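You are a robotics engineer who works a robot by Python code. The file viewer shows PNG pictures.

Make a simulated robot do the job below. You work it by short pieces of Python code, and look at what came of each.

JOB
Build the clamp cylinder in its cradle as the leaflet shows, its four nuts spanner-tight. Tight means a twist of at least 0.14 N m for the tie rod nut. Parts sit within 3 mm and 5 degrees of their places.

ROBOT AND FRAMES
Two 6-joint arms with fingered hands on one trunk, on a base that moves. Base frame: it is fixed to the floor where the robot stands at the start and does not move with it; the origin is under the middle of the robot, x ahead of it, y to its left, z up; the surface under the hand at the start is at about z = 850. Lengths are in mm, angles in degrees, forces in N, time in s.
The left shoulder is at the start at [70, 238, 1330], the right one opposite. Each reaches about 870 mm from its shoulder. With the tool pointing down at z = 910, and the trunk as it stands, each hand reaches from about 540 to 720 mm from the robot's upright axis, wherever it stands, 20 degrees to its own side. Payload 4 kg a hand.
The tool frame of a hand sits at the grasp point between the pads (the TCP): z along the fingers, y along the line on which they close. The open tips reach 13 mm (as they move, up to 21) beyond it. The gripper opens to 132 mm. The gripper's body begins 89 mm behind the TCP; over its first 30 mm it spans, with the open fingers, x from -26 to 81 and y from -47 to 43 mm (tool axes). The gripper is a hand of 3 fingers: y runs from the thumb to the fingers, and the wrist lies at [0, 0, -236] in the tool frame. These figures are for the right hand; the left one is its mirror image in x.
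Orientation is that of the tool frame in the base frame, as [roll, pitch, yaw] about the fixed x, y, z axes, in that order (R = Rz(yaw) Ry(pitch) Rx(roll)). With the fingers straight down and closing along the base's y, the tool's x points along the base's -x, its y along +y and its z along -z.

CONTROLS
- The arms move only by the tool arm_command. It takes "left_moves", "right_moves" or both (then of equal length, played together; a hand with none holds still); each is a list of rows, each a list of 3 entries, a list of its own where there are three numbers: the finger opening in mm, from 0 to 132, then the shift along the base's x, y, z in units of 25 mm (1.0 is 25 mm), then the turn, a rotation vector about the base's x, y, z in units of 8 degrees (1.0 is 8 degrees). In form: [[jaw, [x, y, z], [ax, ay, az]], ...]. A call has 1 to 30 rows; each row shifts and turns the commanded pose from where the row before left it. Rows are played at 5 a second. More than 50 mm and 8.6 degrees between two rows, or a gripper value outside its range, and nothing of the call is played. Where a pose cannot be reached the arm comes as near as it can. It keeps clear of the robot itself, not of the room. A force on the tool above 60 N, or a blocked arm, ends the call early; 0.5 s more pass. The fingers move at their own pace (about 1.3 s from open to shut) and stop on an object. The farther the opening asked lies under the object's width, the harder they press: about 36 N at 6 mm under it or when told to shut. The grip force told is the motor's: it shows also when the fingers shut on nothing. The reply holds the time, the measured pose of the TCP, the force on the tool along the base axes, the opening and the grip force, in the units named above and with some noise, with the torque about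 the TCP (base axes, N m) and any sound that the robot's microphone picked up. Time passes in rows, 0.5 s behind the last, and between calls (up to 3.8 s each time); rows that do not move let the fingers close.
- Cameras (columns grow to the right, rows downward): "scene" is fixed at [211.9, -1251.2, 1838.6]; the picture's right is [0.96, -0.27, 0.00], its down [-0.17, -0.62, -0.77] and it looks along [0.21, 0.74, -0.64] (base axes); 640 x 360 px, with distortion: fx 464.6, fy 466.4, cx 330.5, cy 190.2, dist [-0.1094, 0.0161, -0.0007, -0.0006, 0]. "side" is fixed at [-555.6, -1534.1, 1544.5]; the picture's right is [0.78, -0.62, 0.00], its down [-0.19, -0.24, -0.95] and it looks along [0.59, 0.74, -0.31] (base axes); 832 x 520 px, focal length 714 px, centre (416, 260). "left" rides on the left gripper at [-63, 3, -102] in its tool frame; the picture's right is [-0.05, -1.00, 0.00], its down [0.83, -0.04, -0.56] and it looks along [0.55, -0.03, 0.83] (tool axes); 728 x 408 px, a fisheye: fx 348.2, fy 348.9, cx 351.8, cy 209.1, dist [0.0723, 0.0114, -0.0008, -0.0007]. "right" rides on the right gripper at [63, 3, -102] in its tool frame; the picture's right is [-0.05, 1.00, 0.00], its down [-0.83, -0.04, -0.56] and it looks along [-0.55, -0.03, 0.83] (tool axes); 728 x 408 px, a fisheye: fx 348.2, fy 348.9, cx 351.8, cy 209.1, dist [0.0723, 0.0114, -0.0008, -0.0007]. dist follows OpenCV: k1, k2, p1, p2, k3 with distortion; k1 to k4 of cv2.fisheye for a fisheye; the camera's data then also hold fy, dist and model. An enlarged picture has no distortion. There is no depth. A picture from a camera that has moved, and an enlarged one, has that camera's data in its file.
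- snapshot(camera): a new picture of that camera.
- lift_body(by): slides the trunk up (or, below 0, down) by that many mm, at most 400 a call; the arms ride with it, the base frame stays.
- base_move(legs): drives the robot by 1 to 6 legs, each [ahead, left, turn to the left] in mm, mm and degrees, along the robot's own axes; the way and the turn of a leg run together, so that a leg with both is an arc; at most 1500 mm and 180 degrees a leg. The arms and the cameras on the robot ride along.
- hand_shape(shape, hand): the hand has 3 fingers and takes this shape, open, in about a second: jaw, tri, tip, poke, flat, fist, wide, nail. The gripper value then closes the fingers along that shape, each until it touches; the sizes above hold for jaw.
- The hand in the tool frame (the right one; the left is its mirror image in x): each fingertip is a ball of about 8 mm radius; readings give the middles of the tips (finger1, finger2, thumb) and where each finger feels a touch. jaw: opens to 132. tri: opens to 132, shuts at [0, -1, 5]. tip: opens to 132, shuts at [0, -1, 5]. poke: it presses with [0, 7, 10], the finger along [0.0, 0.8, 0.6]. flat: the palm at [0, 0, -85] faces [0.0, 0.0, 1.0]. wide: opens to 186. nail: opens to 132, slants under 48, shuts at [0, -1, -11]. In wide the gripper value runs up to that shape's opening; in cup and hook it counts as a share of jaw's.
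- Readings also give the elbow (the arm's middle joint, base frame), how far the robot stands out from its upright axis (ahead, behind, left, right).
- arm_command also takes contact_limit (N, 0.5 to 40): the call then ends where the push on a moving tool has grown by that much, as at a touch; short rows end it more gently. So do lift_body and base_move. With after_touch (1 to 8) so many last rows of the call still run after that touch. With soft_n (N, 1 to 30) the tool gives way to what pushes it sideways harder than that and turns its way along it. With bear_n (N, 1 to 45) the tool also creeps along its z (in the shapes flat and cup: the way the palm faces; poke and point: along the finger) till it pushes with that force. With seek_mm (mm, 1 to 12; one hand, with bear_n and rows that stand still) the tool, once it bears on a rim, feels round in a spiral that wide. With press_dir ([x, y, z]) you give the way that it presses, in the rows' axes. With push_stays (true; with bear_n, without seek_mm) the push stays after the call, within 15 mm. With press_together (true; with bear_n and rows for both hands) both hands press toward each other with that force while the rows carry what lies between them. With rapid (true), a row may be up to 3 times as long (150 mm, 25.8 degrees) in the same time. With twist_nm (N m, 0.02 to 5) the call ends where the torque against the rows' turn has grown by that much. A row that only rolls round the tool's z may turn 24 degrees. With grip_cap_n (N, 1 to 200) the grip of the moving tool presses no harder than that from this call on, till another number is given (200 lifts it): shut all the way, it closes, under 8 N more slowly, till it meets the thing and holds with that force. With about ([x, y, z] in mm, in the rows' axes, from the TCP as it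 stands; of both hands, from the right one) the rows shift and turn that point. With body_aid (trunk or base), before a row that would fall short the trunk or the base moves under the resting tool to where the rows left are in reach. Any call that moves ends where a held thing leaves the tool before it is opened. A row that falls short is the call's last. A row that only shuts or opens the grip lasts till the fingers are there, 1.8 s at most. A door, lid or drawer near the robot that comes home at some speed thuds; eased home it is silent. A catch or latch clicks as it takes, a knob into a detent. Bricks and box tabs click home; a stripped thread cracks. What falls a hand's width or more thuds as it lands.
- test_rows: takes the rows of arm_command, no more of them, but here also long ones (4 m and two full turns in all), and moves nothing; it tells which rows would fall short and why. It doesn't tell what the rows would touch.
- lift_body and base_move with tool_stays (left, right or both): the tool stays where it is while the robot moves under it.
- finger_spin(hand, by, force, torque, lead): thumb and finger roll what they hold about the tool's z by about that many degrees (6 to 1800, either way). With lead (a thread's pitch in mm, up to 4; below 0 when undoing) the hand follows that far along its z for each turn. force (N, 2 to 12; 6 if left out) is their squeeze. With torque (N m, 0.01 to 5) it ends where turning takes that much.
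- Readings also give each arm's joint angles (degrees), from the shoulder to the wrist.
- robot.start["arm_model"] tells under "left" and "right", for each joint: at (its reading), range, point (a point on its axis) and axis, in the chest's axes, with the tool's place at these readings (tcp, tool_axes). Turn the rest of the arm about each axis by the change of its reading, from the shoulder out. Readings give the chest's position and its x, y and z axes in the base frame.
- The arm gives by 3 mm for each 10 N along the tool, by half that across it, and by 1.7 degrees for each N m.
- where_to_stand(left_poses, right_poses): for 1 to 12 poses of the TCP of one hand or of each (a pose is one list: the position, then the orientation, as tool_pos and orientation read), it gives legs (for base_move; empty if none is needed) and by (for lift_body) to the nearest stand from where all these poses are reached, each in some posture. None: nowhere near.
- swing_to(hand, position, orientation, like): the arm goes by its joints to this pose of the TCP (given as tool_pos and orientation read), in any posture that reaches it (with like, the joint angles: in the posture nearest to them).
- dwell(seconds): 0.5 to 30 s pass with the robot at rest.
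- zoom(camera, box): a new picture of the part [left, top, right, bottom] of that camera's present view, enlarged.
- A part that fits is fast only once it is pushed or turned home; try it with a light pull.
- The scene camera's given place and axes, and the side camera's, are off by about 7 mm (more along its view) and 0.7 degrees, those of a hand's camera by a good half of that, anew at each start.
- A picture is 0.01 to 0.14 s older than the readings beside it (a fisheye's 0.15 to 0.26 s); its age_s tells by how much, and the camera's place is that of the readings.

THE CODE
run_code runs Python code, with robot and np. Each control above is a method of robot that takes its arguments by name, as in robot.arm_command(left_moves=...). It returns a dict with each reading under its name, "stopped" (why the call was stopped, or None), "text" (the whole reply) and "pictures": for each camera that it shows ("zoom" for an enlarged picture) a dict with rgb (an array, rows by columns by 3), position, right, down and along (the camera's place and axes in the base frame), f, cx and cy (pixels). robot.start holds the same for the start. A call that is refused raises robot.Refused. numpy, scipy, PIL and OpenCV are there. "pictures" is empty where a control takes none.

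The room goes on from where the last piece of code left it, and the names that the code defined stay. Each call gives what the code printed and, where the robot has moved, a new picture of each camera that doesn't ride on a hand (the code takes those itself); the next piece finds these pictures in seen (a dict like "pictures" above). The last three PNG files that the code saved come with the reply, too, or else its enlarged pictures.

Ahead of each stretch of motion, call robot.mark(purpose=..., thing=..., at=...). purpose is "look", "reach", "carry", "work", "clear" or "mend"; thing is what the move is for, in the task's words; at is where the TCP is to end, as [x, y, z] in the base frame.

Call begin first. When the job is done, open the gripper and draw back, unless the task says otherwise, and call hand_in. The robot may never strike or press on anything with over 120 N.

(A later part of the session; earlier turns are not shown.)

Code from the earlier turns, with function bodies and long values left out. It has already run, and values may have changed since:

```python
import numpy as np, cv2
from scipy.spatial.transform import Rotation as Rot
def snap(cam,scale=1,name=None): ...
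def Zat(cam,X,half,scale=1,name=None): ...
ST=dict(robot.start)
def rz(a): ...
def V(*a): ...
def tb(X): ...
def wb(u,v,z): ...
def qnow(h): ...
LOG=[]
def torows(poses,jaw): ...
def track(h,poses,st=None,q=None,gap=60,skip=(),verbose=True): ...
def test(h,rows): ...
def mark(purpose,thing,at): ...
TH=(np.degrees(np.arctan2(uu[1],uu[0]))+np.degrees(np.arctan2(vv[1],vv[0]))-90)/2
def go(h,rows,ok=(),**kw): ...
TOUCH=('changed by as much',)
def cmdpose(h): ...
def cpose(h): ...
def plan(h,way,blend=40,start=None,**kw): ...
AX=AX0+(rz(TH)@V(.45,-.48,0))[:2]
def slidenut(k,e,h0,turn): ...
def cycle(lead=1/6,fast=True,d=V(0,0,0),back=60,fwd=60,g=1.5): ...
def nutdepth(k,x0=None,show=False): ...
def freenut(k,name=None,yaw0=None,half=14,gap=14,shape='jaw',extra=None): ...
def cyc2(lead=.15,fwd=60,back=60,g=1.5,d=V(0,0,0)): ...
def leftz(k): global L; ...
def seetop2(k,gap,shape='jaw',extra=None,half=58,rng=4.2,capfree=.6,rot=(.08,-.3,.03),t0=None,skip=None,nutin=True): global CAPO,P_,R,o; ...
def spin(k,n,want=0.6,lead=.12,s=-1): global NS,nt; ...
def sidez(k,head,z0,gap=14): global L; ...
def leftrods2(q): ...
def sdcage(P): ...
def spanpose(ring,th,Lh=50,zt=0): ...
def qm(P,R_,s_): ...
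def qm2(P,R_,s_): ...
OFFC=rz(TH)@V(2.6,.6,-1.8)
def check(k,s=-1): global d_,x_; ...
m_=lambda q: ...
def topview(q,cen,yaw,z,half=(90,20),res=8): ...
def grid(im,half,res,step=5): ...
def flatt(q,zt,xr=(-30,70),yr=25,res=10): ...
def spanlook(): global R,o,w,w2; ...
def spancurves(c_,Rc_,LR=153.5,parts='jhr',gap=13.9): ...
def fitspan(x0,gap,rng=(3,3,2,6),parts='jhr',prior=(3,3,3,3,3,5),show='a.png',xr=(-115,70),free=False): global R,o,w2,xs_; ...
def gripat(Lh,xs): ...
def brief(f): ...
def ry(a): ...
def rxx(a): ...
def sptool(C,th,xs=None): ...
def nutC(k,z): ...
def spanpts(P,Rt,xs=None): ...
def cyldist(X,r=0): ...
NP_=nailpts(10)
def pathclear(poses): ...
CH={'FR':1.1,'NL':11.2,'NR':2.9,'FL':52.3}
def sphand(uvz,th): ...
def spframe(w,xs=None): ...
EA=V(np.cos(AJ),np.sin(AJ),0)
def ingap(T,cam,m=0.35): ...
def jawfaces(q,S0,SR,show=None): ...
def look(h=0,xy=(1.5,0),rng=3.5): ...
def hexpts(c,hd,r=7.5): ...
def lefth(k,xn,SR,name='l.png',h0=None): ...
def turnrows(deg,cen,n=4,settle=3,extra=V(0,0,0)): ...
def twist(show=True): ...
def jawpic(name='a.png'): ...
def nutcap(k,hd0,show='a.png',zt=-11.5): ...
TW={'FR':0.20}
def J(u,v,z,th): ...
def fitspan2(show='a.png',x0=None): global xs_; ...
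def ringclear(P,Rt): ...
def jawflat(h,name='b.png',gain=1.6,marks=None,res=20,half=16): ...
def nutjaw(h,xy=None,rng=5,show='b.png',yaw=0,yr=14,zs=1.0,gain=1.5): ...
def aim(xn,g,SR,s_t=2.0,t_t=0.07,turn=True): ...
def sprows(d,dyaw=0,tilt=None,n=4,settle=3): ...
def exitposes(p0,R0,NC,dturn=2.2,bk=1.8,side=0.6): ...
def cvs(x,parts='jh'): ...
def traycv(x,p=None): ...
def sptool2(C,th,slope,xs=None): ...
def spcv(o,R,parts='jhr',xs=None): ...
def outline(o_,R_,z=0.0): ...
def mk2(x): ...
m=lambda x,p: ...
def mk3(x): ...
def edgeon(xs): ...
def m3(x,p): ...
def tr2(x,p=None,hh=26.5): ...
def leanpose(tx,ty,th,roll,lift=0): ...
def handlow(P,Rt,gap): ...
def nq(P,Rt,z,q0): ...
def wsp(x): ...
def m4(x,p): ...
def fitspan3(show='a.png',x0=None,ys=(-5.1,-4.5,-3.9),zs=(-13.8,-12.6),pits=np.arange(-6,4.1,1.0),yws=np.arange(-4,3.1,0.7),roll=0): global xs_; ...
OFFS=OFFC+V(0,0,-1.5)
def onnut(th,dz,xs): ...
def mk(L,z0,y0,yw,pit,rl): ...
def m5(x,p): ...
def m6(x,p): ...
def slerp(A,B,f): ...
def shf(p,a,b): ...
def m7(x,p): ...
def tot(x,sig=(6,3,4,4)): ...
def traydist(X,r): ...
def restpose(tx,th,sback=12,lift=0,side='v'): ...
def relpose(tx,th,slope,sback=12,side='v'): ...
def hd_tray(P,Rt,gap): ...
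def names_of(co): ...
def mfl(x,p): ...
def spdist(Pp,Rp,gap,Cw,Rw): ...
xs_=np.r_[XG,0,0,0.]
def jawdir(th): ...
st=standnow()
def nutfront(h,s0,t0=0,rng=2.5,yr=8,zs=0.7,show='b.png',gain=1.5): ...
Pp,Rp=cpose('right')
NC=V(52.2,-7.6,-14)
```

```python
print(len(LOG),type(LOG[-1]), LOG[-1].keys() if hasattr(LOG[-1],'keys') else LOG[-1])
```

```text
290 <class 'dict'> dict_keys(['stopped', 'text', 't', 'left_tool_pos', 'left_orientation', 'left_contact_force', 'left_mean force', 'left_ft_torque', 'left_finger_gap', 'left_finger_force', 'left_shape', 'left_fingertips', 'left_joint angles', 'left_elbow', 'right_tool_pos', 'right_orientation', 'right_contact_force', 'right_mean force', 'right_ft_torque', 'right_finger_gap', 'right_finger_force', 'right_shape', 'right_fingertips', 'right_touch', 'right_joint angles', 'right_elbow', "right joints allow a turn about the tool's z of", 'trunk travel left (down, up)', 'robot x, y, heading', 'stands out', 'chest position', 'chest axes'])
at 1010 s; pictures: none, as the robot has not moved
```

```python
for e_ in LOG:
    if e_['t']>815 and 'right_tool_pos' in e_:
        p_=tb(e_['right_tool_pos'])
        if np.hypot(p_[0],p_[1])<130 and p_[2]>1000:
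            R_=Rot.from_euler('xyz',e_['right_orientation'],degrees=True).as_matrix()
            F_=np.array(e_.get('right_mean force',e_['right_contact_force'])); T_=e_['right_ft_torque']
            hd_=np.degrees(np.arctan2(-R_[1,0],-R_[0,0]))-TH
            j_=tb(np.array(e_['right_tool_pos'])+R_@V(54,-5,-14)-OFFC)
            print('%.0f jaw(%4.0f %4.0f %5.0f) hd %6.1f couple %5.2f side %5.1f along %5.1f z %5.1f grip %4.1f %s'%(e_['t'],*j_,hd_,T_[2],F_@R_[:,1],F_@R_[:,0],F_[2],e_['right_finger_force'],'M' if 'right_mean force' in e_ else ''))
```

```text
858 jaw(  22  -25  1056) hd  -15.2 couple  0.02 side   0.1 along  -0.4 z  -0.7 grip  9.9 M
860 jaw(  26  -20  1047) hd  -16.5 couple -0.01 side   0.0 along   0.0 z  -0.3 grip  9.8 M
861 jaw(  26  -20  1047) hd  -16.5 couple -0.01 side   0.1 along  -0.1 z  -0.6 grip 10.3 M
863 jaw(  27  -22  1050) hd  -16.5 couple -0.01 side   0.2 along   0.1 z  -0.7 grip 10.5 M
864 jaw(  25  -22  1045) hd  -16.5 couple  0.01 side   0.3 along   0.3 z  -0.6 grip 10.4 M
865 jaw(  24  -24  1046) hd  -16.5 couple  0.01 side   0.5 along  -0.5 z  -0.9 grip  9.7 M
867 jaw(  25  -24  1037) hd  -16.5 couple -0.02 side   0.7 along   0.3 z  -0.4 grip 10.3 M
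869 jaw(  25  -24  1038) hd  -25.4 couple  0.03 side   1.5 along   1.7 z  -1.0 grip 16.3 M
870 jaw(  24  -22  1037) hd  -30.0 couple  0.05 side   1.8 along  -1.8 z  -0.9 grip 16.1 M
872 jaw(  25  -24  1038) hd  -40.0 couple  0.09 side   1.8 along   1.8 z  -1.1 grip 16.4 M
874 jaw(  25  -25  1038) hd  -45.2 couple  0.06 side   1.9 along   1.8 z  -0.7 grip 16.3 M
874 jaw(  25  -25  1038) hd  -45.2 couple  0.06 side   2.0 along   1.4 z  -0.2 grip 15.8 M
876 jaw(  27  -23  1038) hd  -55.3 couple  0.07 side   2.1 along   1.7 z  -0.4 grip 16.0 M
877 jaw(  24  -24  1038) hd  -48.1 couple -0.02 side  -0.3 along  -0.1 z  -0.8 grip 16.1 M
882 jaw(   7    2  1088) hd   30.2 couple -0.03 side  -0.1 along   0.3 z  -0.3 grip 15.8 
884 jaw(   7    2  1089) hd   30.2 couple  0.00 side   0.0 along  -1.1 z  -1.3 grip 16.1 
887 jaw( -21   22  1047) hd  112.4 couple  0.01 side  -0.3 along  -0.3 z  -1.0 grip 16.0 M
889 jaw( -23   25  1044) hd  101.2 couple  0.03 side  -0.2 along  -0.9 z  -0.7 grip 15.5 M
891 jaw( -23   24  1038) hd  101.2 couple  0.00 side   0.1 along  -0.0 z  -0.6 grip 15.6 M
895 jaw( -23   24  1038) hd   79.7 couple  0.10 side   3.1 along   0.1 z  -1.5 grip 15.7 M
896 jaw( -20   24  1038) hd   88.2 couple -0.02 side   1.0 along  -1.8 z  -0.5 grip 15.2 M
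901 jaw(  24   18  1049) hd   33.6 couple  0.01 side   0.0 along  -0.4 z  -0.7 grip 15.8 M
902 jaw(  23   23  1045) hd   36.0 couple  0.01 side   0.3 along  -0.1 z  -0.9 grip 15.8 M
904 jaw(  25   22  1040) hd   36.0 couple -0.02 side  -0.0 along   0.4 z  -1.1 grip 16.3 M
905 jaw(  26   24  1034) hd   35.9 couple -0.01 side   0.5 along   0.6 z  -0.6 grip 16.2 M
908 jaw(  26   25  1034) hd   20.0 couple  0.08 side   1.9 along   1.3 z   0.6 grip 16.4 M
909 jaw(  25   24  1033) hd   15.1 couple  0.09 side   2.3 along  -0.9 z   0.8 grip 16.1 M
910 jaw(  25   22  1035) hd   23.1 couple  0.01 side   0.2 along   0.3 z  -0.7 grip 15.7 M
913 jaw(  24   19  1075) hd    7.7 couple  0.15 side   2.0 along   1.8 z  -4.9 grip 16.7 
915 jaw(  25   18  1076) hd    7.8 couple  0.11 side   1.6 along   1.8 z  -4.7 grip 16.4 
917 jaw(  23   23  1074) hd   15.9 couple  0.02 side  -1.0 along   0.7 z  -1.3 grip 15.7 M
920 jaw(  35   29  1087) hd   15.7 couple  0.02 side  -0.0 along  -0.1 z  -0.6 grip 11.1 M
948 jaw( -23  -26  1049) hd  -75.1 couple  0.00 side  -0.1 along  -0.1 z  -0.7 grip  9.9 M
950 jaw( -19  -26  1042) hd  -72.0 couple  0.01 side  -0.1 along  -0.2 z  -0.5 grip  9.5 M
951 jaw( -20  -24  1039) hd  -72.0 couple  0.00 side  -0.0 along   0.3 z  -0.6 grip 10.7 M
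952 jaw( -21  -25  1039) hd  -72.0 couple -0.01 side   0.0 along  -0.3 z  -0.3 grip 15.2 M
954 jaw( -21  -27  1038) hd  -72.0 couple  0.00 side  -0.6 along   0.1 z  -0.6 grip 14.7 M
954 jaw( -22  -25  1035) hd  -72.0 couple  0.00 side  -0.2 along  -0.8 z  -1.2 grip 14.5 
957 jaw( -23  -26  1035) hd  -90.1 couple  0.00 side   0.5 along   0.9 z  -1.0 grip 15.6 M
960 jaw( -23  -25  1036) hd -115.8 couple -0.02 side   0.4 along   0.7 z  -0.7 grip 16.2 M
962 jaw( -24  -23  1035) hd -143.8 couple  0.01 side   0.1 along  -0.8 z  -0.9 grip 15.7 M
965 jaw( -25  -23  1035) hd -165.8 couple  0.01 side   0.4 along   1.7 z  -1.1 grip 16.1 M
967 jaw( -25  -20  1034) hd -183.7 couple  0.02 side   0.7 along   2.5 z  -1.2 grip 15.4 M
968 jaw( -25  -21  1035) hd -179.4 couple  0.00 side   0.1 along   0.0 z  -0.6 grip 16.3 M
971 jaw( -23  -24  1040) hd -119.7 couple -0.01 side  -0.1 along   0.1 z  -0.8 grip 16.1 M
973 jaw( -24  -23  1036) hd -119.7 couple -0.02 side  -0.2 along  -0.1 z  -1.1 grip 15.9 M
974 jaw( -25  -22  1032) hd -119.7 couple  0.00 side   0.3 along  -0.0 z  -0.5 grip 15.8 M
1000 jaw( -27  -42  1036) hd -119.5 couple  0.04 side   0.2 along  -0.5 z  -1.4 grip 10.2 
1002 jaw( -26  -36  1037) hd -119.5 couple  0.00 side  -0.1 along   0.2 z  -0.9 grip  9.3 M
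1003 jaw( -25  -32  1033) hd -119.0 couple  0.05 side  -0.3 along  -0.2 z  -0.7 grip 10.1 M
1006 jaw( -22  -20  1032) hd -119.0 couple  0.03 side   0.2 along  -1.7 z  -0.8 grip 10.4 M
1008 jaw( -19  -22  1031) hd -147.0 couple  0.07 side   1.8 along  -0.9 z  -0.6 grip  9.9 M
1010 jaw( -19  -23  1033) hd -164.8 couple  0.07 side   2.7 along   0.5 z  -1.4 grip 10.0 M
at 1010 s; pictures: none, as the robot has not moved
```

```python
TW['NR']=0.21; CH['NR']=-18.0
NC=V(52.3,-9.3,-14)
r=go('right',turnrows(8.5,NC*V(0.7,1,1),4),ok=TOUCH+('torque','twist'))
twist()
fitspan3('a.png',ys=(-5.1,-4.5,-3.9),zs=(-14.4,-13.6,-12.8),pits=np.arange(0,7.1,1.0),yws=np.arange(-6.3,1.5,0.7)); xs_[3]=0
xn,g,SR=nutfront(-8.5,1.5,0,rng=2)
```

```text
t=1011.2 right tb=[ -65.62  -45.77 1019.8 ] pos=[310.8, -221.0, 1019.8] ori=[179.7, 2.8, 36.1] F=[-1.1, -0.5, -0.7] T=[-0.01, -0.02, 0.02] gap=9.2 grip=10.0 q=[  23.   -5.   81.   -2. -106.  137.]
   stopped: None | left_mean force: [0.29, -0.17, 0.11] | right_mean force: [-0.34, -0.33, -0.91] | right_touch: [[10.7, 6.6, -10.9], [-11.7, 7.0, -10.3], [-0.3, -7.9, -11.6]] | right joints allow a turn about the tool's z of: [30.0, -310.0]
  twist 0.019 (couple 0.020, sideways 0.06 N, along -0.42 N, z -0.91) heading -156.4 [[12.4, 12.0, -10.3], [-12.4, 11.6, -9.9], [0.0, -13.7, -11.4]]
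  spanner in tool [ 51.05  -5.5  -15.63  -0.51   2.35  -1.6 ] med 1.05 handle middle at the pinch [  0.2  -1.4 -11.1]
  nut: along/across jaws 1.41 -0.11 yaw 0.2 under jaws -7.9 tilt [ 0.4 -0.2] med 0.24
at 1011 s; pictures: scene, side, a.png, b.png
```

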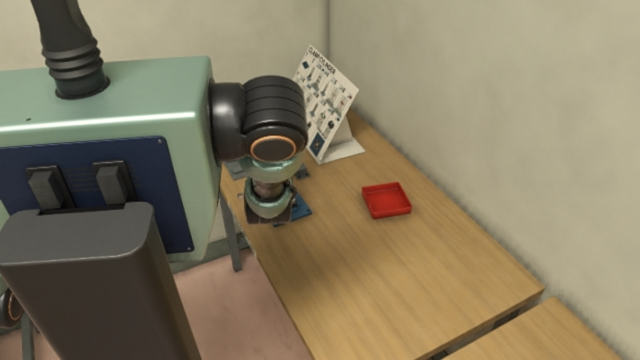

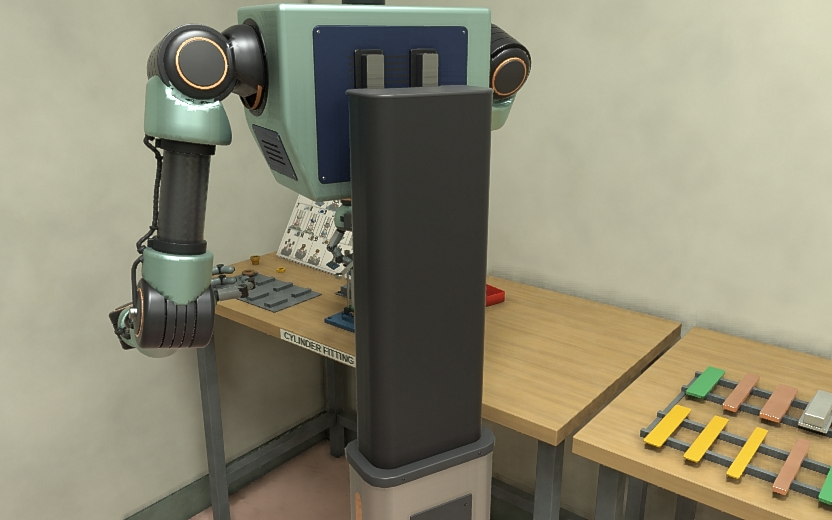

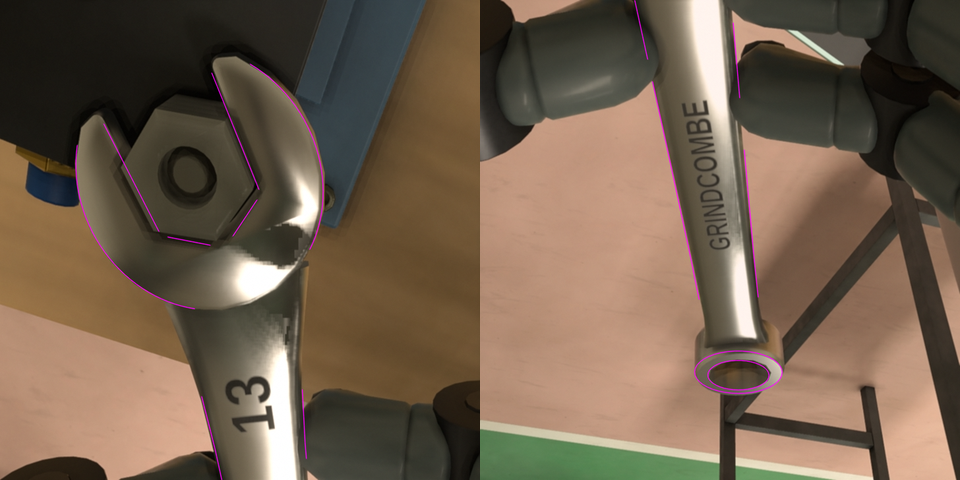

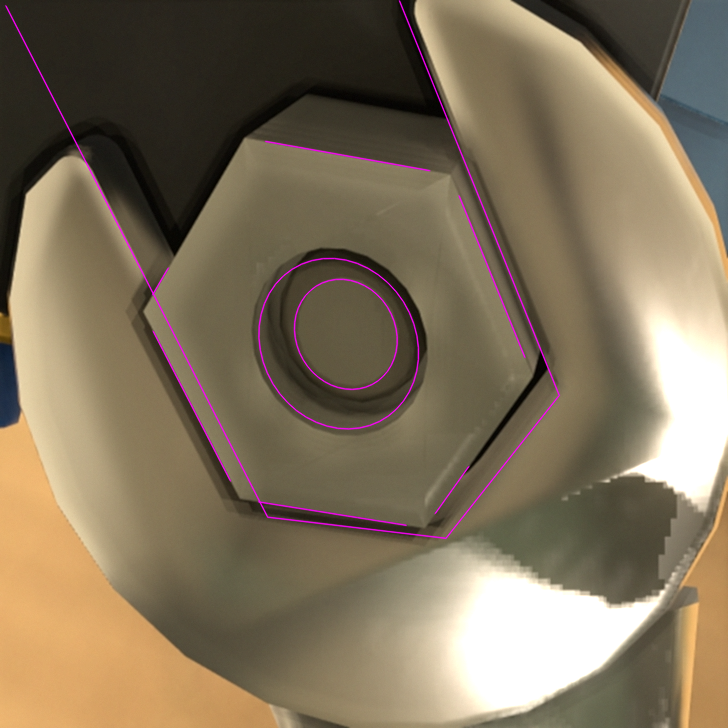

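```python
S0_,SR_=spframe(snap('right')); a_=SR_@EA; a_[2]=0; a_/=np.linalg.norm(a_)
mark('clear','spanner off the near-right tie rod nut',cpose('right')[0]-17*a_)
r=go('right',sprows(-17*a_,0,None,n=6,settle=0),ok=TOUCH,contact_limit=1.5)
fitspan3('a.png',ys=(-5.1,-4.5,-3.9),zs=(-14.4,-13.6,-12.8),pits=np.arange(0,7.1,1.0),yws=np.arange(-3.5,1.5,0.7)); xs_[3]=0
thF=CH['FR']-16.5
ZJ=1037.5
Pn,Rn_=sptool(nutC('FR',ZJ)+OFFS-16*jawdir(thF),thF)
Pm,Rm=sptool(nutC('FR',ZJ)+OFFS-25*jawdir(thF),thF)
Pp,Rp=cpose('right'); Cs=Pp+Rp@xs_[:3]; print(tb(Cs-OFFS))
way=[sptool(Cs-12*a_,-153),sptool(wb(-28,-58,ZJ)+OFFS,-125),sptool(wb(15,-62,ZJ)+OFFS,-88),sptool(nutC('FR',ZJ)+OFFS-38*jawdir(thF),thF-3),(Pm,Rm)]
poses=plan('right',way,blend=15,v=20); pathclear(poses); track('right',poses); rows=torows(poses,0); test('right',rows)
for th_ in (-49,-60,-75):
    P2,R2=sptool(nutC('FR',ZJ)+OFFS,th_); print(th_,tb(P2).round(),nq(P2,R2,st[3],qnow('right')),cyldist(P2+NP_[:,:3]@R2.T,NP_[:,3]).round(1))
```

```text
t=1012.7 right tb=[ -78.63  -57.33 1019.6 ] pos=[300.6, -235.1, 1019.6] ori=[179.7, 2.7, 36.0] F=[0.1, 1.0, 0.1] T=[0.0, -0.04, 0.05] gap=9.1 grip=10.0 q=[  20.   -6.   85.   -4. -107.  137.]
   stopped: None | right_touch: [[12.2, 6.1, -10.8], [-12.1, 5.4, -10.4], [-0.6, -7.8, -11.8]] | right joints allow a turn about the tool's z of: [30.0, -310.0]
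  spanner in tool [ 51.07  -5.29 -15.25   3.93   3.01  -1.38] med 1.02 handle middle at the pinch [ 0.3 -1.6 -9.8]
[ -35.96  -32.95 1035.89]
  spanner [ 0  3  5  5  6 10 11 11 12 12 14 13  9  7  7  9  6  5] 
  fingers [34 40 47 48 51 56 56 54 55 58 59 55 50 49 51 55 51 45]
  17 rows; q min [  16.   -6.   69.   -4. -110.   25.] max [  30.   13.   91.    9. -101.  137.] end [  30.   12.   69.    8. -101.   25.] margin 4.1 max step 8.3 clear (44, 'prod/cam')
  test: every row is in reach
right fingertips at the last pose, as now bent (base frame): [[458.0, -198.0, 1031.0], [477.0, -213.0, 1032.0], [451.0, -226.0, 1034.0]]
-49 [  61.  -59. 1022.] [30, 9, 69, 5, -101, 26] 21.4
-60 [  53.  -66. 1022.] [29, 9, 71, 5, -102, 37] 20.5
-75 [  41.  -72. 1022.] [27, 8, 74, 6, -104, 53] 20.6
at 1013 s; pictures: scene, side, a.png
```

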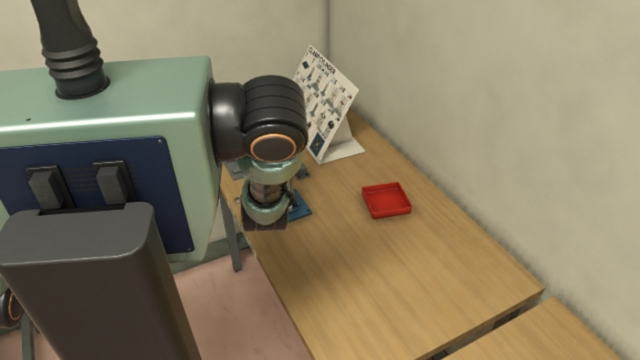

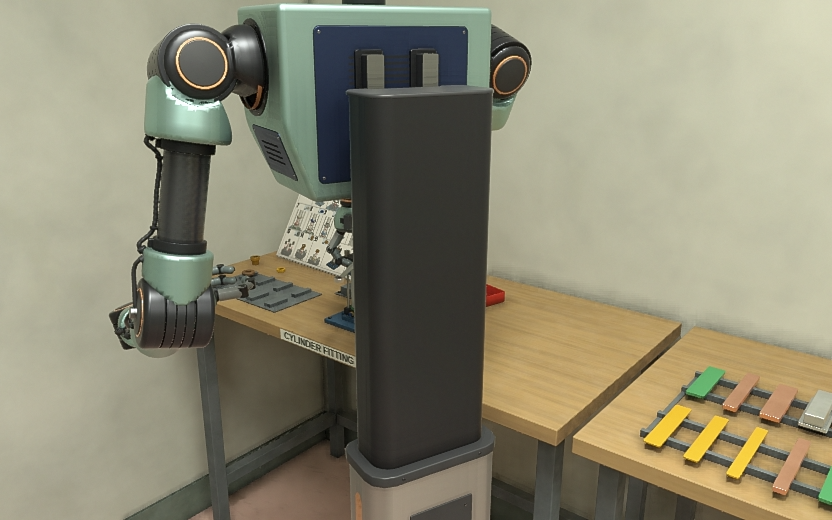

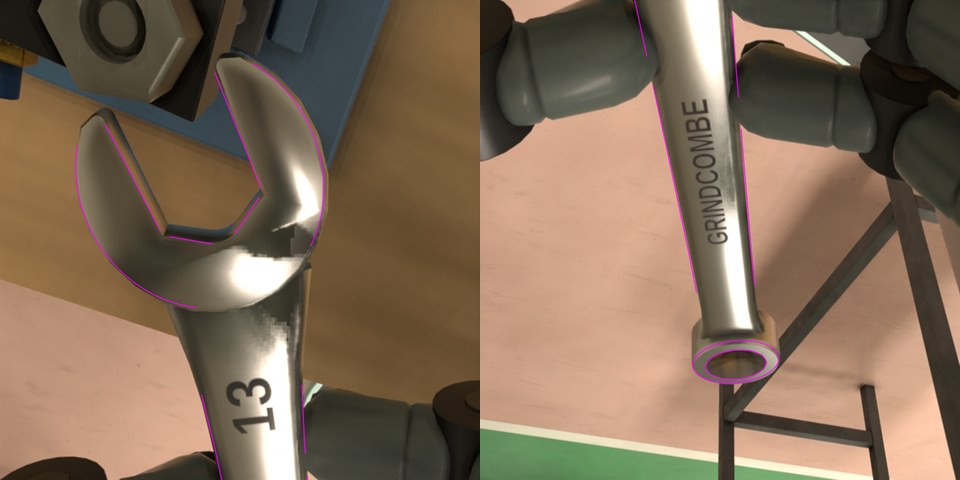

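```python
mark('carry','spanner to the far-right tie rod nut, to check it after the others were tightened',Pn)
r=go('right',rows,ok=())
d_=Pn-cpose('right')[0]; print(d_)
r=go('right',sprows(d_,n=4,settle=2),ok=TOUCH,contact_limit=1.5)
fitspan3('a.png',ys=(-5.1,-4.5,-3.9),zs=(-14.4,-13.6,-12.8),pits=np.arange(1,8.1,1.0),yws=np.arange(-3.5,1.5,0.7)); xs_[3]=0
xn,g,SR=nutfront(-6.5,16,0,rng=4)
lefth('FR',xn,SR,'c.png')
```

```text
t=1016.6 right tb=[  82.79  -72.64 1018.3 ] pos=[461.5, -215.1, 1018.3] ori=[179.9, 2.8, 142.0] F=[-0.1, -0.7, -1.1] T=[0.02, -0.03, -0.04] gap=10.1 grip=10.6 q=[  29.   13.   71.    9. -101.   25.]
   stopped: None | right_touch: [[11.8, 5.6, -12.4], [-12.0, 6.9, -11.2], [-0.8, -8.3, -12.0]] | right joints allow a turn about the tool's z of: [140.0, -190.0]
[-8.2   3.01 -0.52]
t=1018.1 right tb=[  75.52  -68.47 1018.8 ] pos=[453.5, -212.6, 1018.8] ori=[-179.5, 2.9, 141.9] F=[0.2, 0.0, -1.0] T=[0.02, 0.0, -0.04] gap=9.6 grip=10.1 q=[  29.   11.   70.    8. -101.   25.]
   stopped: None | left_mean force: [0.0, -0.44, -0.38] | right_mean force: [-0.17, -0.3, -0.61] | right_touch: [[12.2, 6.6, -10.9], [-11.1, 5.5, -11.2], [0.5, -7.9, -12.5]] | right joints allow a turn about the tool's z of: [140.0, -190.0]
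  spanner in tool [ 51.46  -3.86 -17.57   1.     4.1    0.11] med 0.71 handle middle at the pinch [  0.3  -1.3 -11.3]
  nut: along/across jaws 17.64 -2.54 yaw -2.6 under jaws -5.7 tilt [-1.2  0.4] med 0.20
  left shift [-1.68 -4.82] px/mm 11.498055546089125
at 1018 s; pictures: scene, side, a.png, b.png, c.png
```

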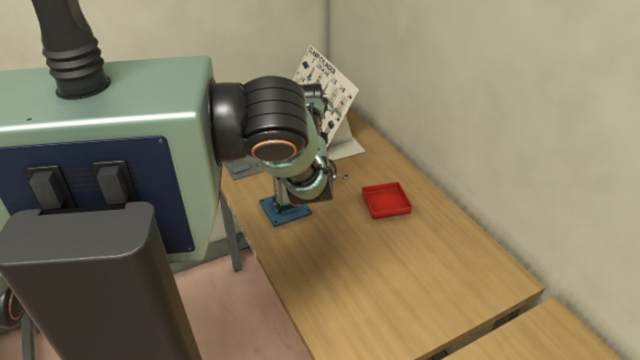

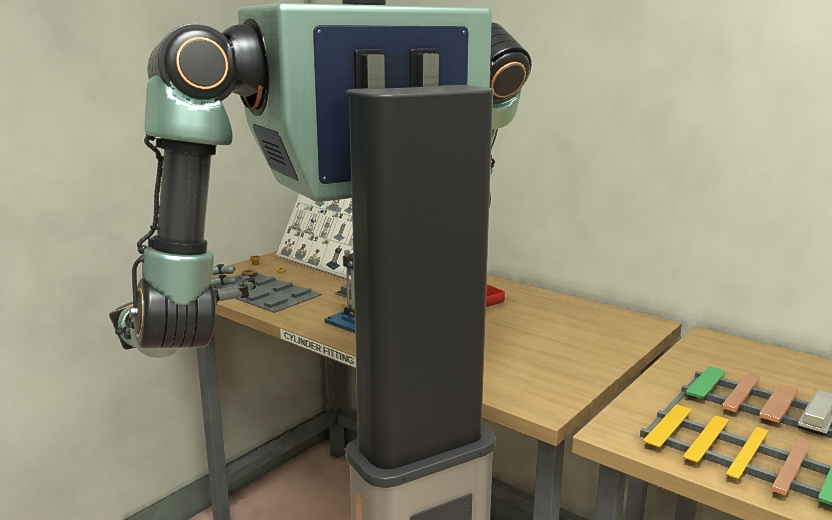

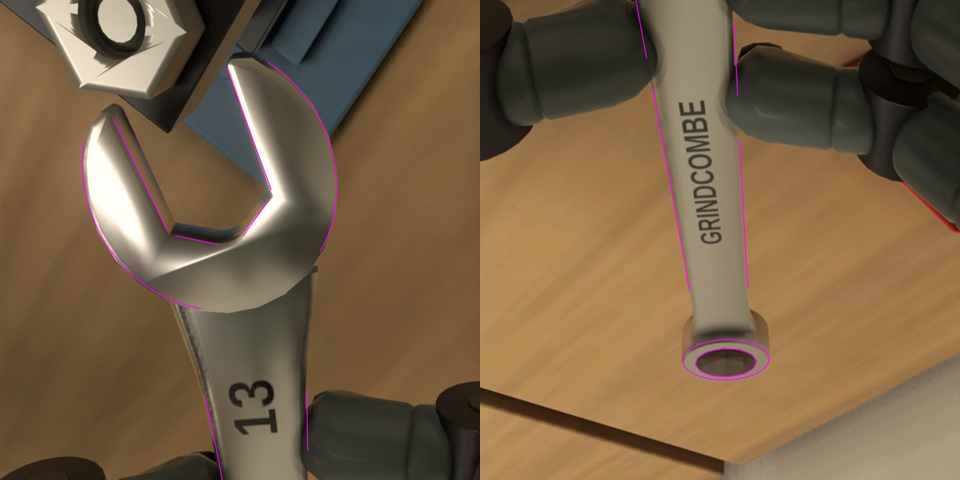

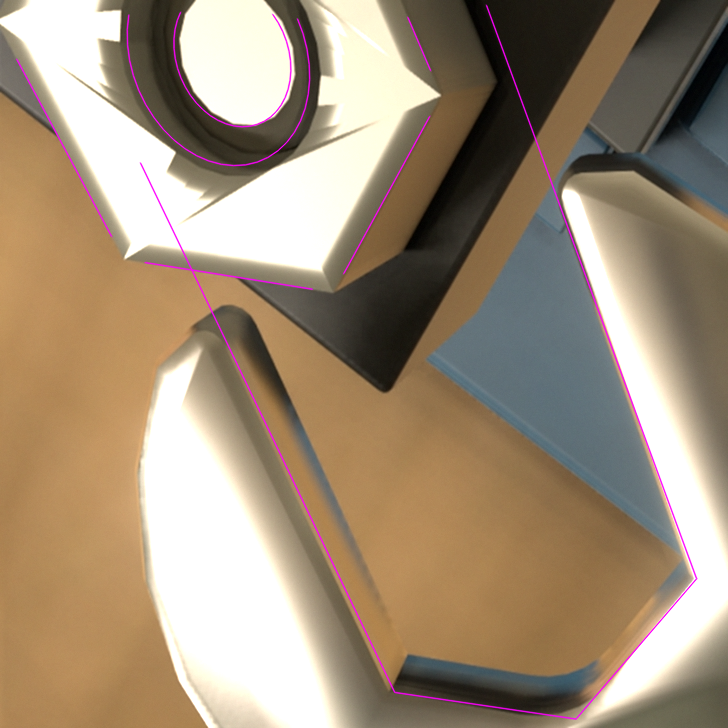

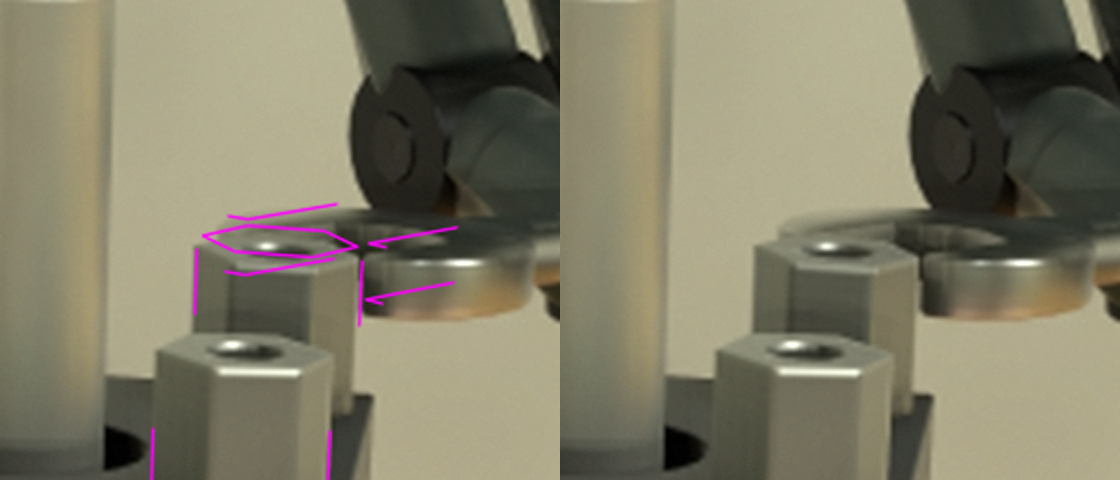

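```python
mark('work','spanner onto the far-right tie rod nut',Pn+15*jawdir(thF))
d_,dy_,tl_=aim(xn,g,SR,s_t=14.5); d_[2]=-1.0; print(d_,dy_,tl_)
r=go('right',sprows(d_,dy_,tl_*0.6,n=4,settle=2),ok=TOUCH,contact_limit=1.5)
fitspan3('a.png',ys=(-5.1,-4.5,-3.9),zs=(-14.4,-13.6,-12.8),pits=np.arange(2,8.1,1.0),yws=np.arange(-2.1,1.5,0.7)); xs_[3]=0
xn,g,SR=nutfront(-7,14.5,0)
lefth('FR',xn,SR,'c.png')
```

```text
[-3.65 -0.66 -1.  ] 2.5762057684227098 [-0.4  -1.23 -0.  ]
t=1020.0 right tb=[  73.12  -65.89 1020.6 ] pos=[450.6, -210.6, 1020.6] ori=[-179.8, 3.4, 144.6] F=[-0.1, 0.6, -0.5] T=[0.04, 0.04, 0.0] gap=9.6 grip=9.8 q=[  29.   11.   71.    6. -101.   23.]
   stopped: None | left_mean force: [0.35, -0.08, -0.09] | right_mean force: [-0.06, 0.14, -1.04] | right_touch: [[11.5, 7.5, -11.5], [-11.5, 5.6, -11.3], [-0.1, -8.3, -11.8]] | right joints allow a turn about the tool's z of: [150.0, -190.0]
  spanner in tool [ 50.62  -3.75 -16.59   4.18   6.13   0.21] med 0.84 handle middle at the pinch [ 0.6 -1.6 -8.5]
  nut: along/across jaws 15.30 0.91 yaw -0.9 under jaws -7.5 tilt [-2.7  0.1] med 0.84
  left shift [-1.97 -5.07] px/mm 11.499737152130306
at 1020 s; pictures: scene, side, a.png, b.png, c.png
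```

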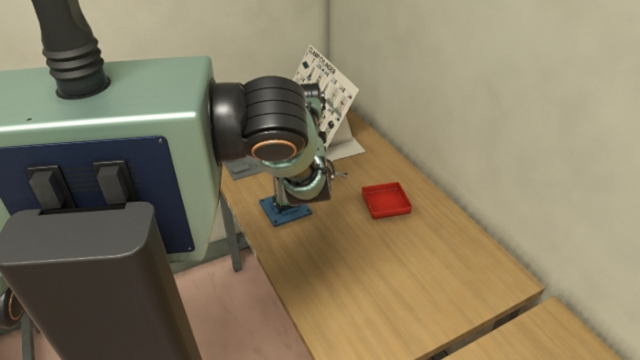

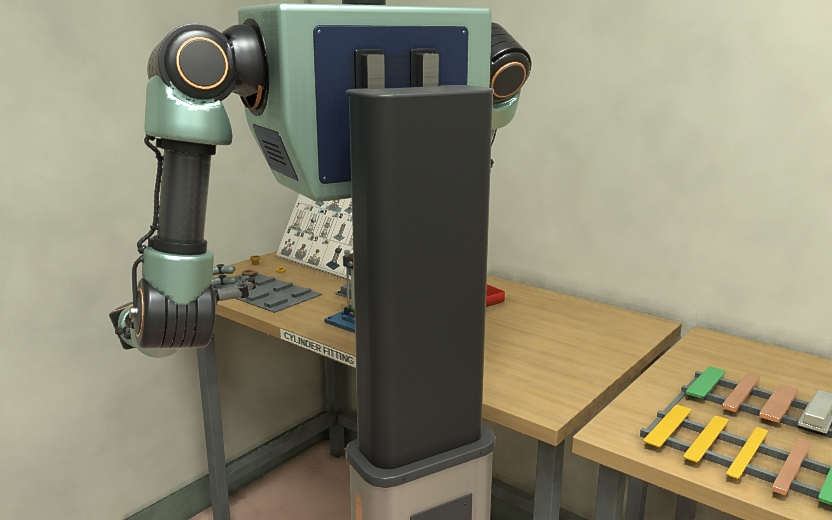

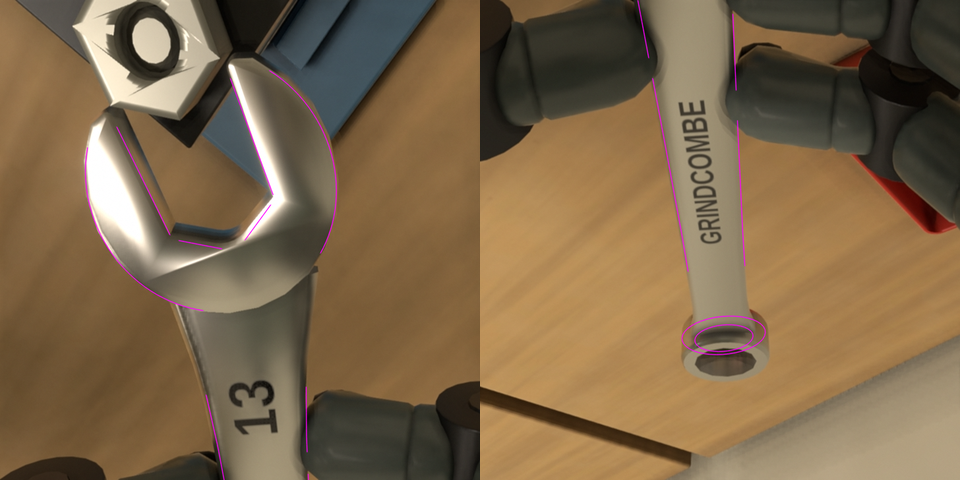

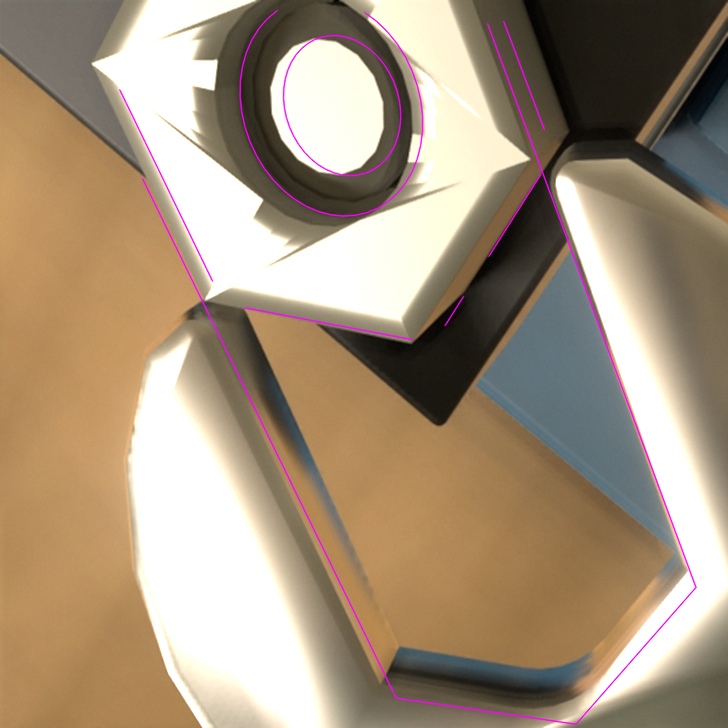

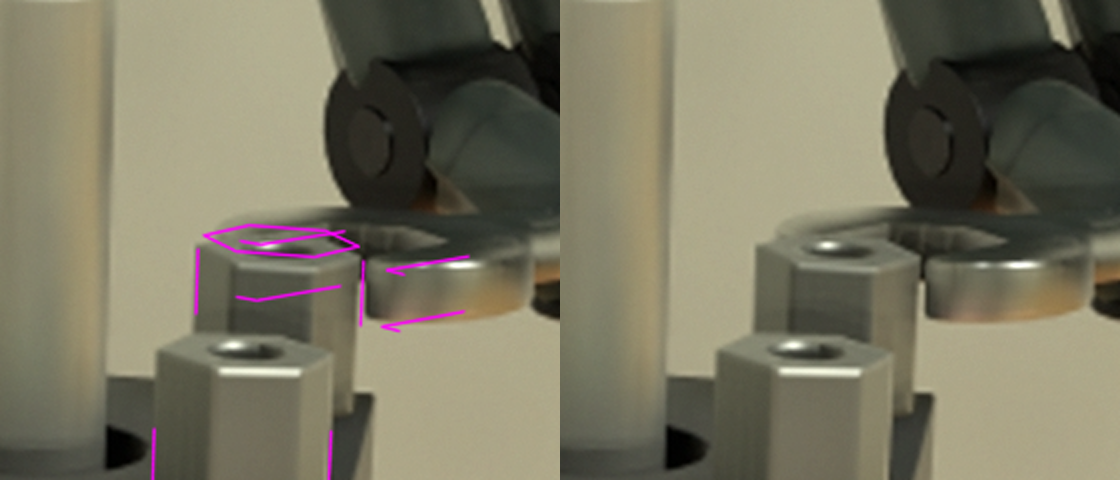

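```python
xs_=np.array([51.3,-3.9,-17.5,0,4.1,0.11])
xn,g,SR=nutfront(-5.7,15,0,rng=1.5,zs=0.4)
lefth('FR',xn,SR,'c.png')
```

```text
nut: along/across jaws 14.90 -0.04 yaw -0.0 under jaws -5.3 tilt [-0.7  0.1] med 0.62
  left shift [-1.96 -5.07] px/mm 11.499737152130306
at 1020 s; pictures: b.png, c.png
```

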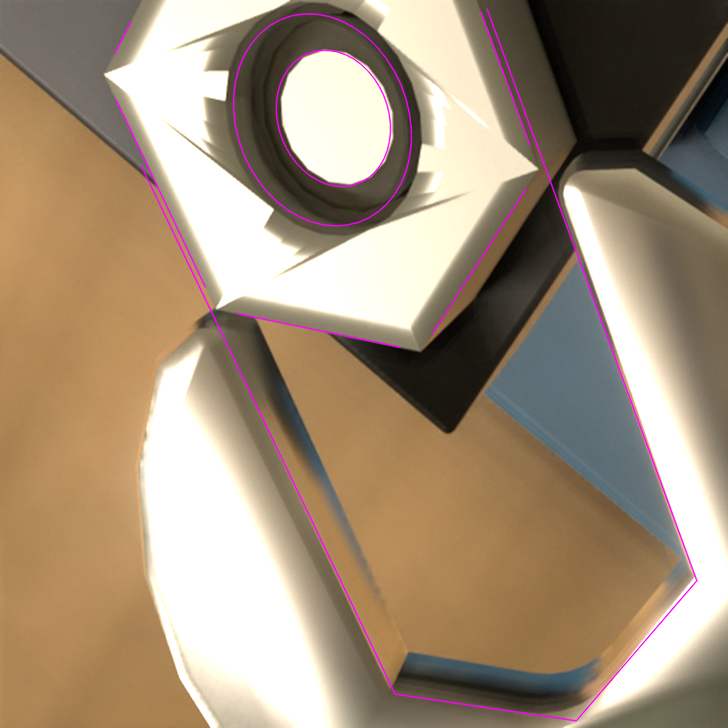

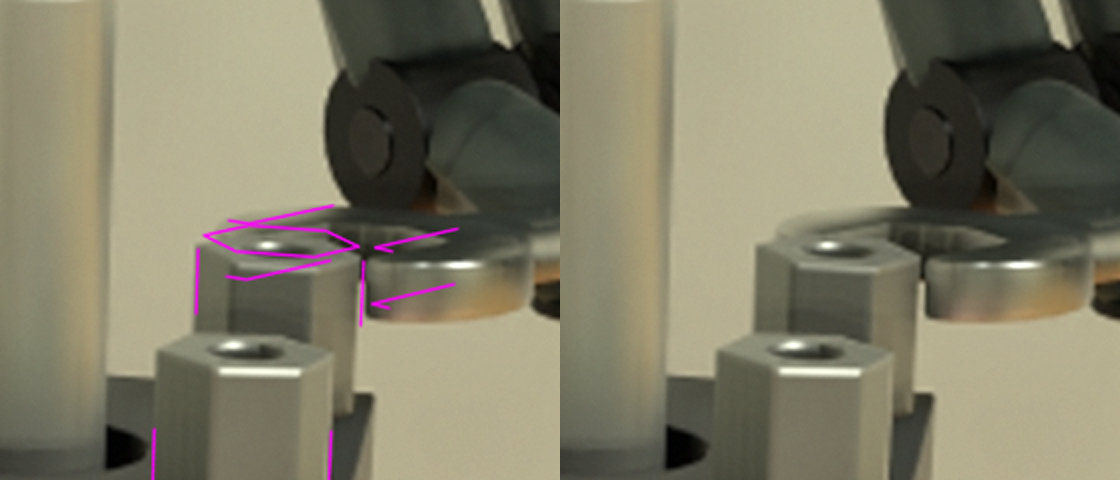

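```python
d_,dy_,tl_=aim(xn,g,SR,s_t=1.7,t_t=0.0,turn=False); print(d_)
r=go('right',sprows(d_,0,None,n=6,settle=2),ok=TOUCH,contact_limit=1.5)
twist()
fitspan3('a.png',ys=(-4.5,-3.9),zs=(-14.4,-13.6),pits=np.arange(2,5.1,1.0),yws=np.arange(-1.4,1.5,0.7)); xs_[3]=0
xn,g,SR=nutfront(-6,1.8,0,rng=2.5)
lefth('FR',xn,SR,'c.png')
```

```text
[-12.49   4.27   0.  ]
t=1021.8 right tb=[  62.29  -59.29 1020.5 ] pos=[438.6, -206.5, 1020.5] ori=[-179.8, 3.4, 144.6] F=[1.0, 0.5, -0.7] T=[0.0, 0.01, -0.07] gap=9.6 grip=10.5 q=[  29.    9.   71.    5. -102.   24.]
   stopped: None | left_mean force: [0.2, -0.29, 0.06] | right_mean force: [0.08, 0.44, -1.11] | right_touch: [[11.2, 6.6, -10.7], [-10.5, 6.6, -11.1], [0.2, -8.0, -11.2]] | right joints allow a turn about the tool's z of: [140.0, -190.0]
  twist -0.047 (couple -0.070, sideways 0.41 N, along 0.26 N, z -1.11) heading -47.9 [[11.5, 13.3, -10.9], [-12.3, 12.5, -11.0], [0.0, -13.7, -11.4]]
  spanner in tool [ 50.87  -2.85 -17.13   1.34   4.22   1.2 ] med 0.71 handle middle at the pinch [  0.3  -1.3 -10.8]
  nut: along/across jaws 1.64 -0.05 yaw -1.2 under jaws -5.3 tilt [-0.7  0.1] med 0.19
  left shift [-1.97 -5.12] px/mm 11.502258253105346
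at 1022 s; pictures: scene, side, a.png, b.png, c.png
```

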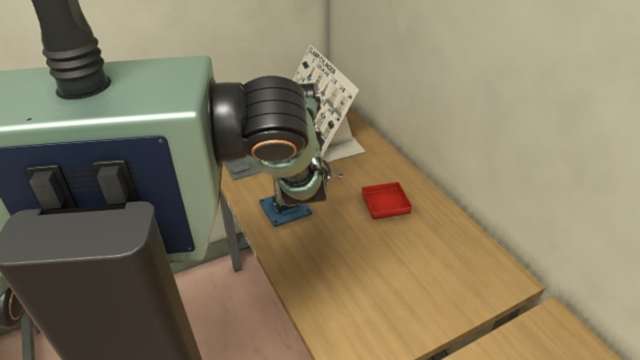

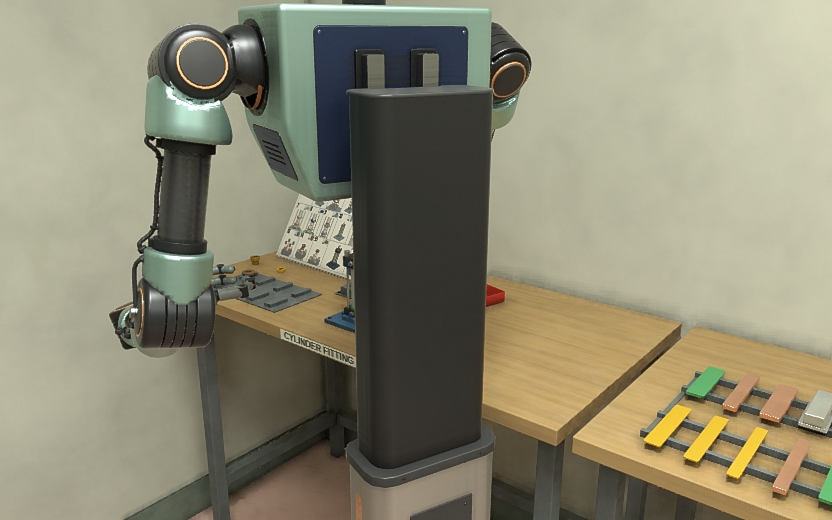

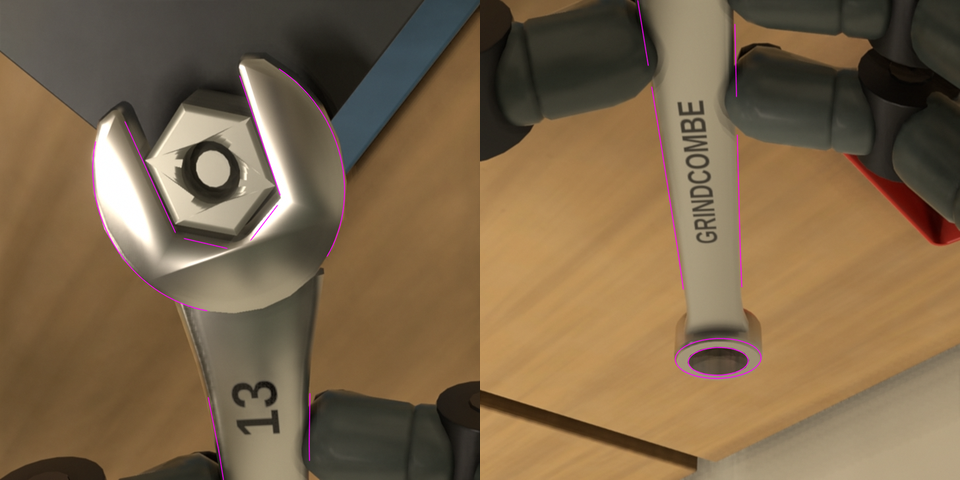

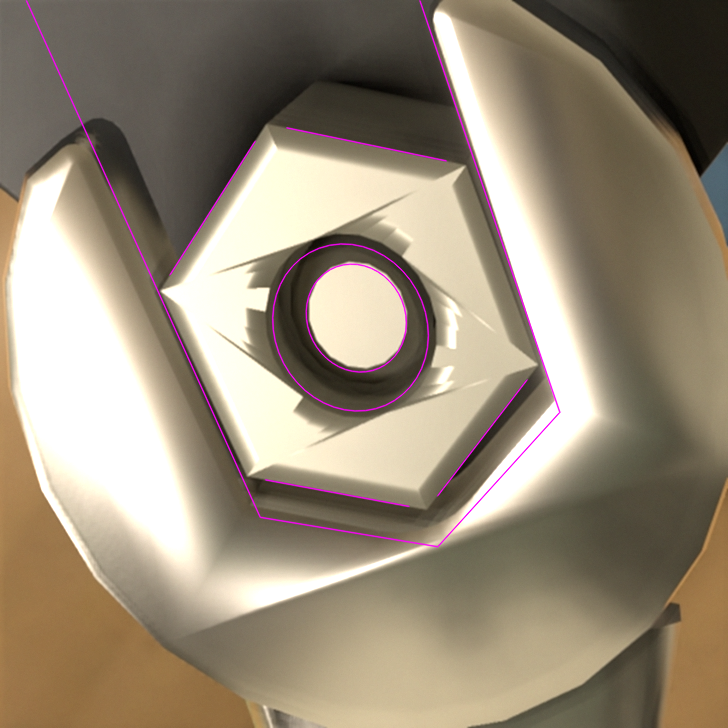

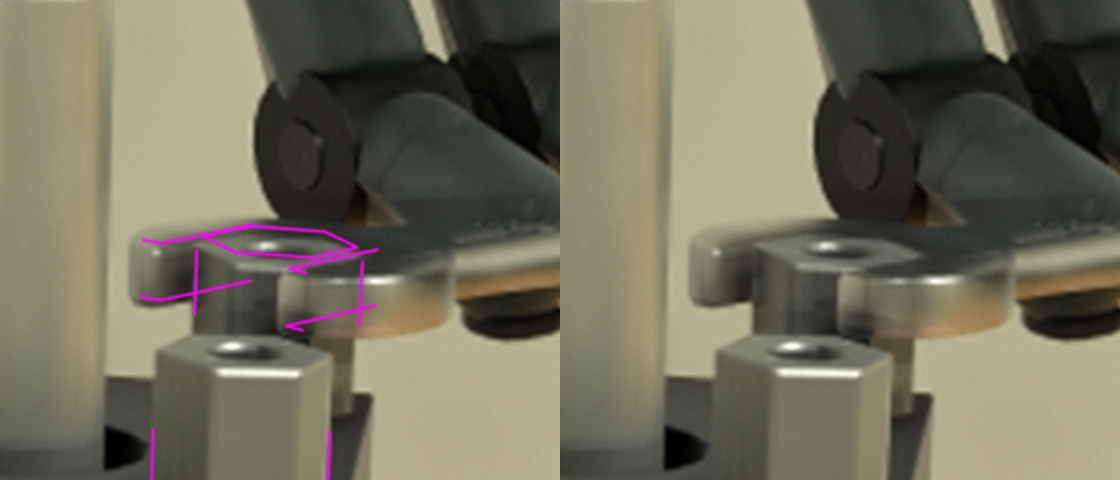

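```python
NC=V(52.5,-3.4,-14)
h0_=nutcap('FR',-31,'a.png',zt=-17)
mark('work','check and tighten the far-right tie rod nut with the spanner',sptool(nutC('FR',1038)+OFFS,-62)[0])
r=go('right',turnrows(-15,NC*V(0.85,1,1),5,extra=V(0,0,1.3)),ok=TOUCH+('torque','twist'),twist_nm=0.2)
fitspan3('b.png',ys=(-4.5,-3.9),zs=(-14.4,-13.6),pits=np.arange(1,5.1,1.0),yws=np.arange(-7,-1,0.7)); xs_[3]=0
NC=V(52.3,xs_[1]-0.4,-14); twist()
h1_=nutcap('FR',-36,'a.png',zt=-17)
b=Zat('left',V(AX[0],AX[1],960),120,1,'c.png')
```

```text
nut heading -31.7 cap yaw -1.5 (edges 8.9 9.6) -> against cap -30.2; nut in tool [ 52.8  -3.  -17.5] med 1.48 0.06
t=1023.6 right tb=[  52.43  -66.83 1020.9 ] pos=[430.6, -216.0, 1020.9] ori=[-179.8, 3.8, 129.7] F=[1.7, 1.6, -1.4] T=[-0.01, 0.0, 0.1] gap=9.7 grip=10.4 q=[  28.    9.   73.    5. -104.   39.]
   stopped: None | left_mean force: [0.1, 0.0, 0.18] | right_mean force: [2.05, 2.09, -0.98] | right_touch: [[10.4, 7.0, -10.9], [-12.6, 7.3, -10.5], [0.0, -7.6, -11.5]] | right joints allow a turn about the tool's z of: [130.0, -210.0]
  spanner in tool [ 50.46  -5.4  -16.42   0.68   4.06  -2.06] med 0.79 handle middle at the pinch [  0.4  -0.9 -10.3]
  twist 0.256 (couple 0.100, sideways 2.92 N, along 0.36 N, z -0.98) heading -62.8 [[11.5, 13.3, -10.9], [-11.6, 12.8, -11.3], [0.0, -13.7, -11.4]]
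  nut heading -42.4 cap yaw -1.3 (edges 10.8 8.6) -> against cap -41.1; nut in tool [ 52.4  -5.3 -20.5] med 1.39 0.11
at 1024 s; pictures: scene, side, b.png, a.png, c.png
```

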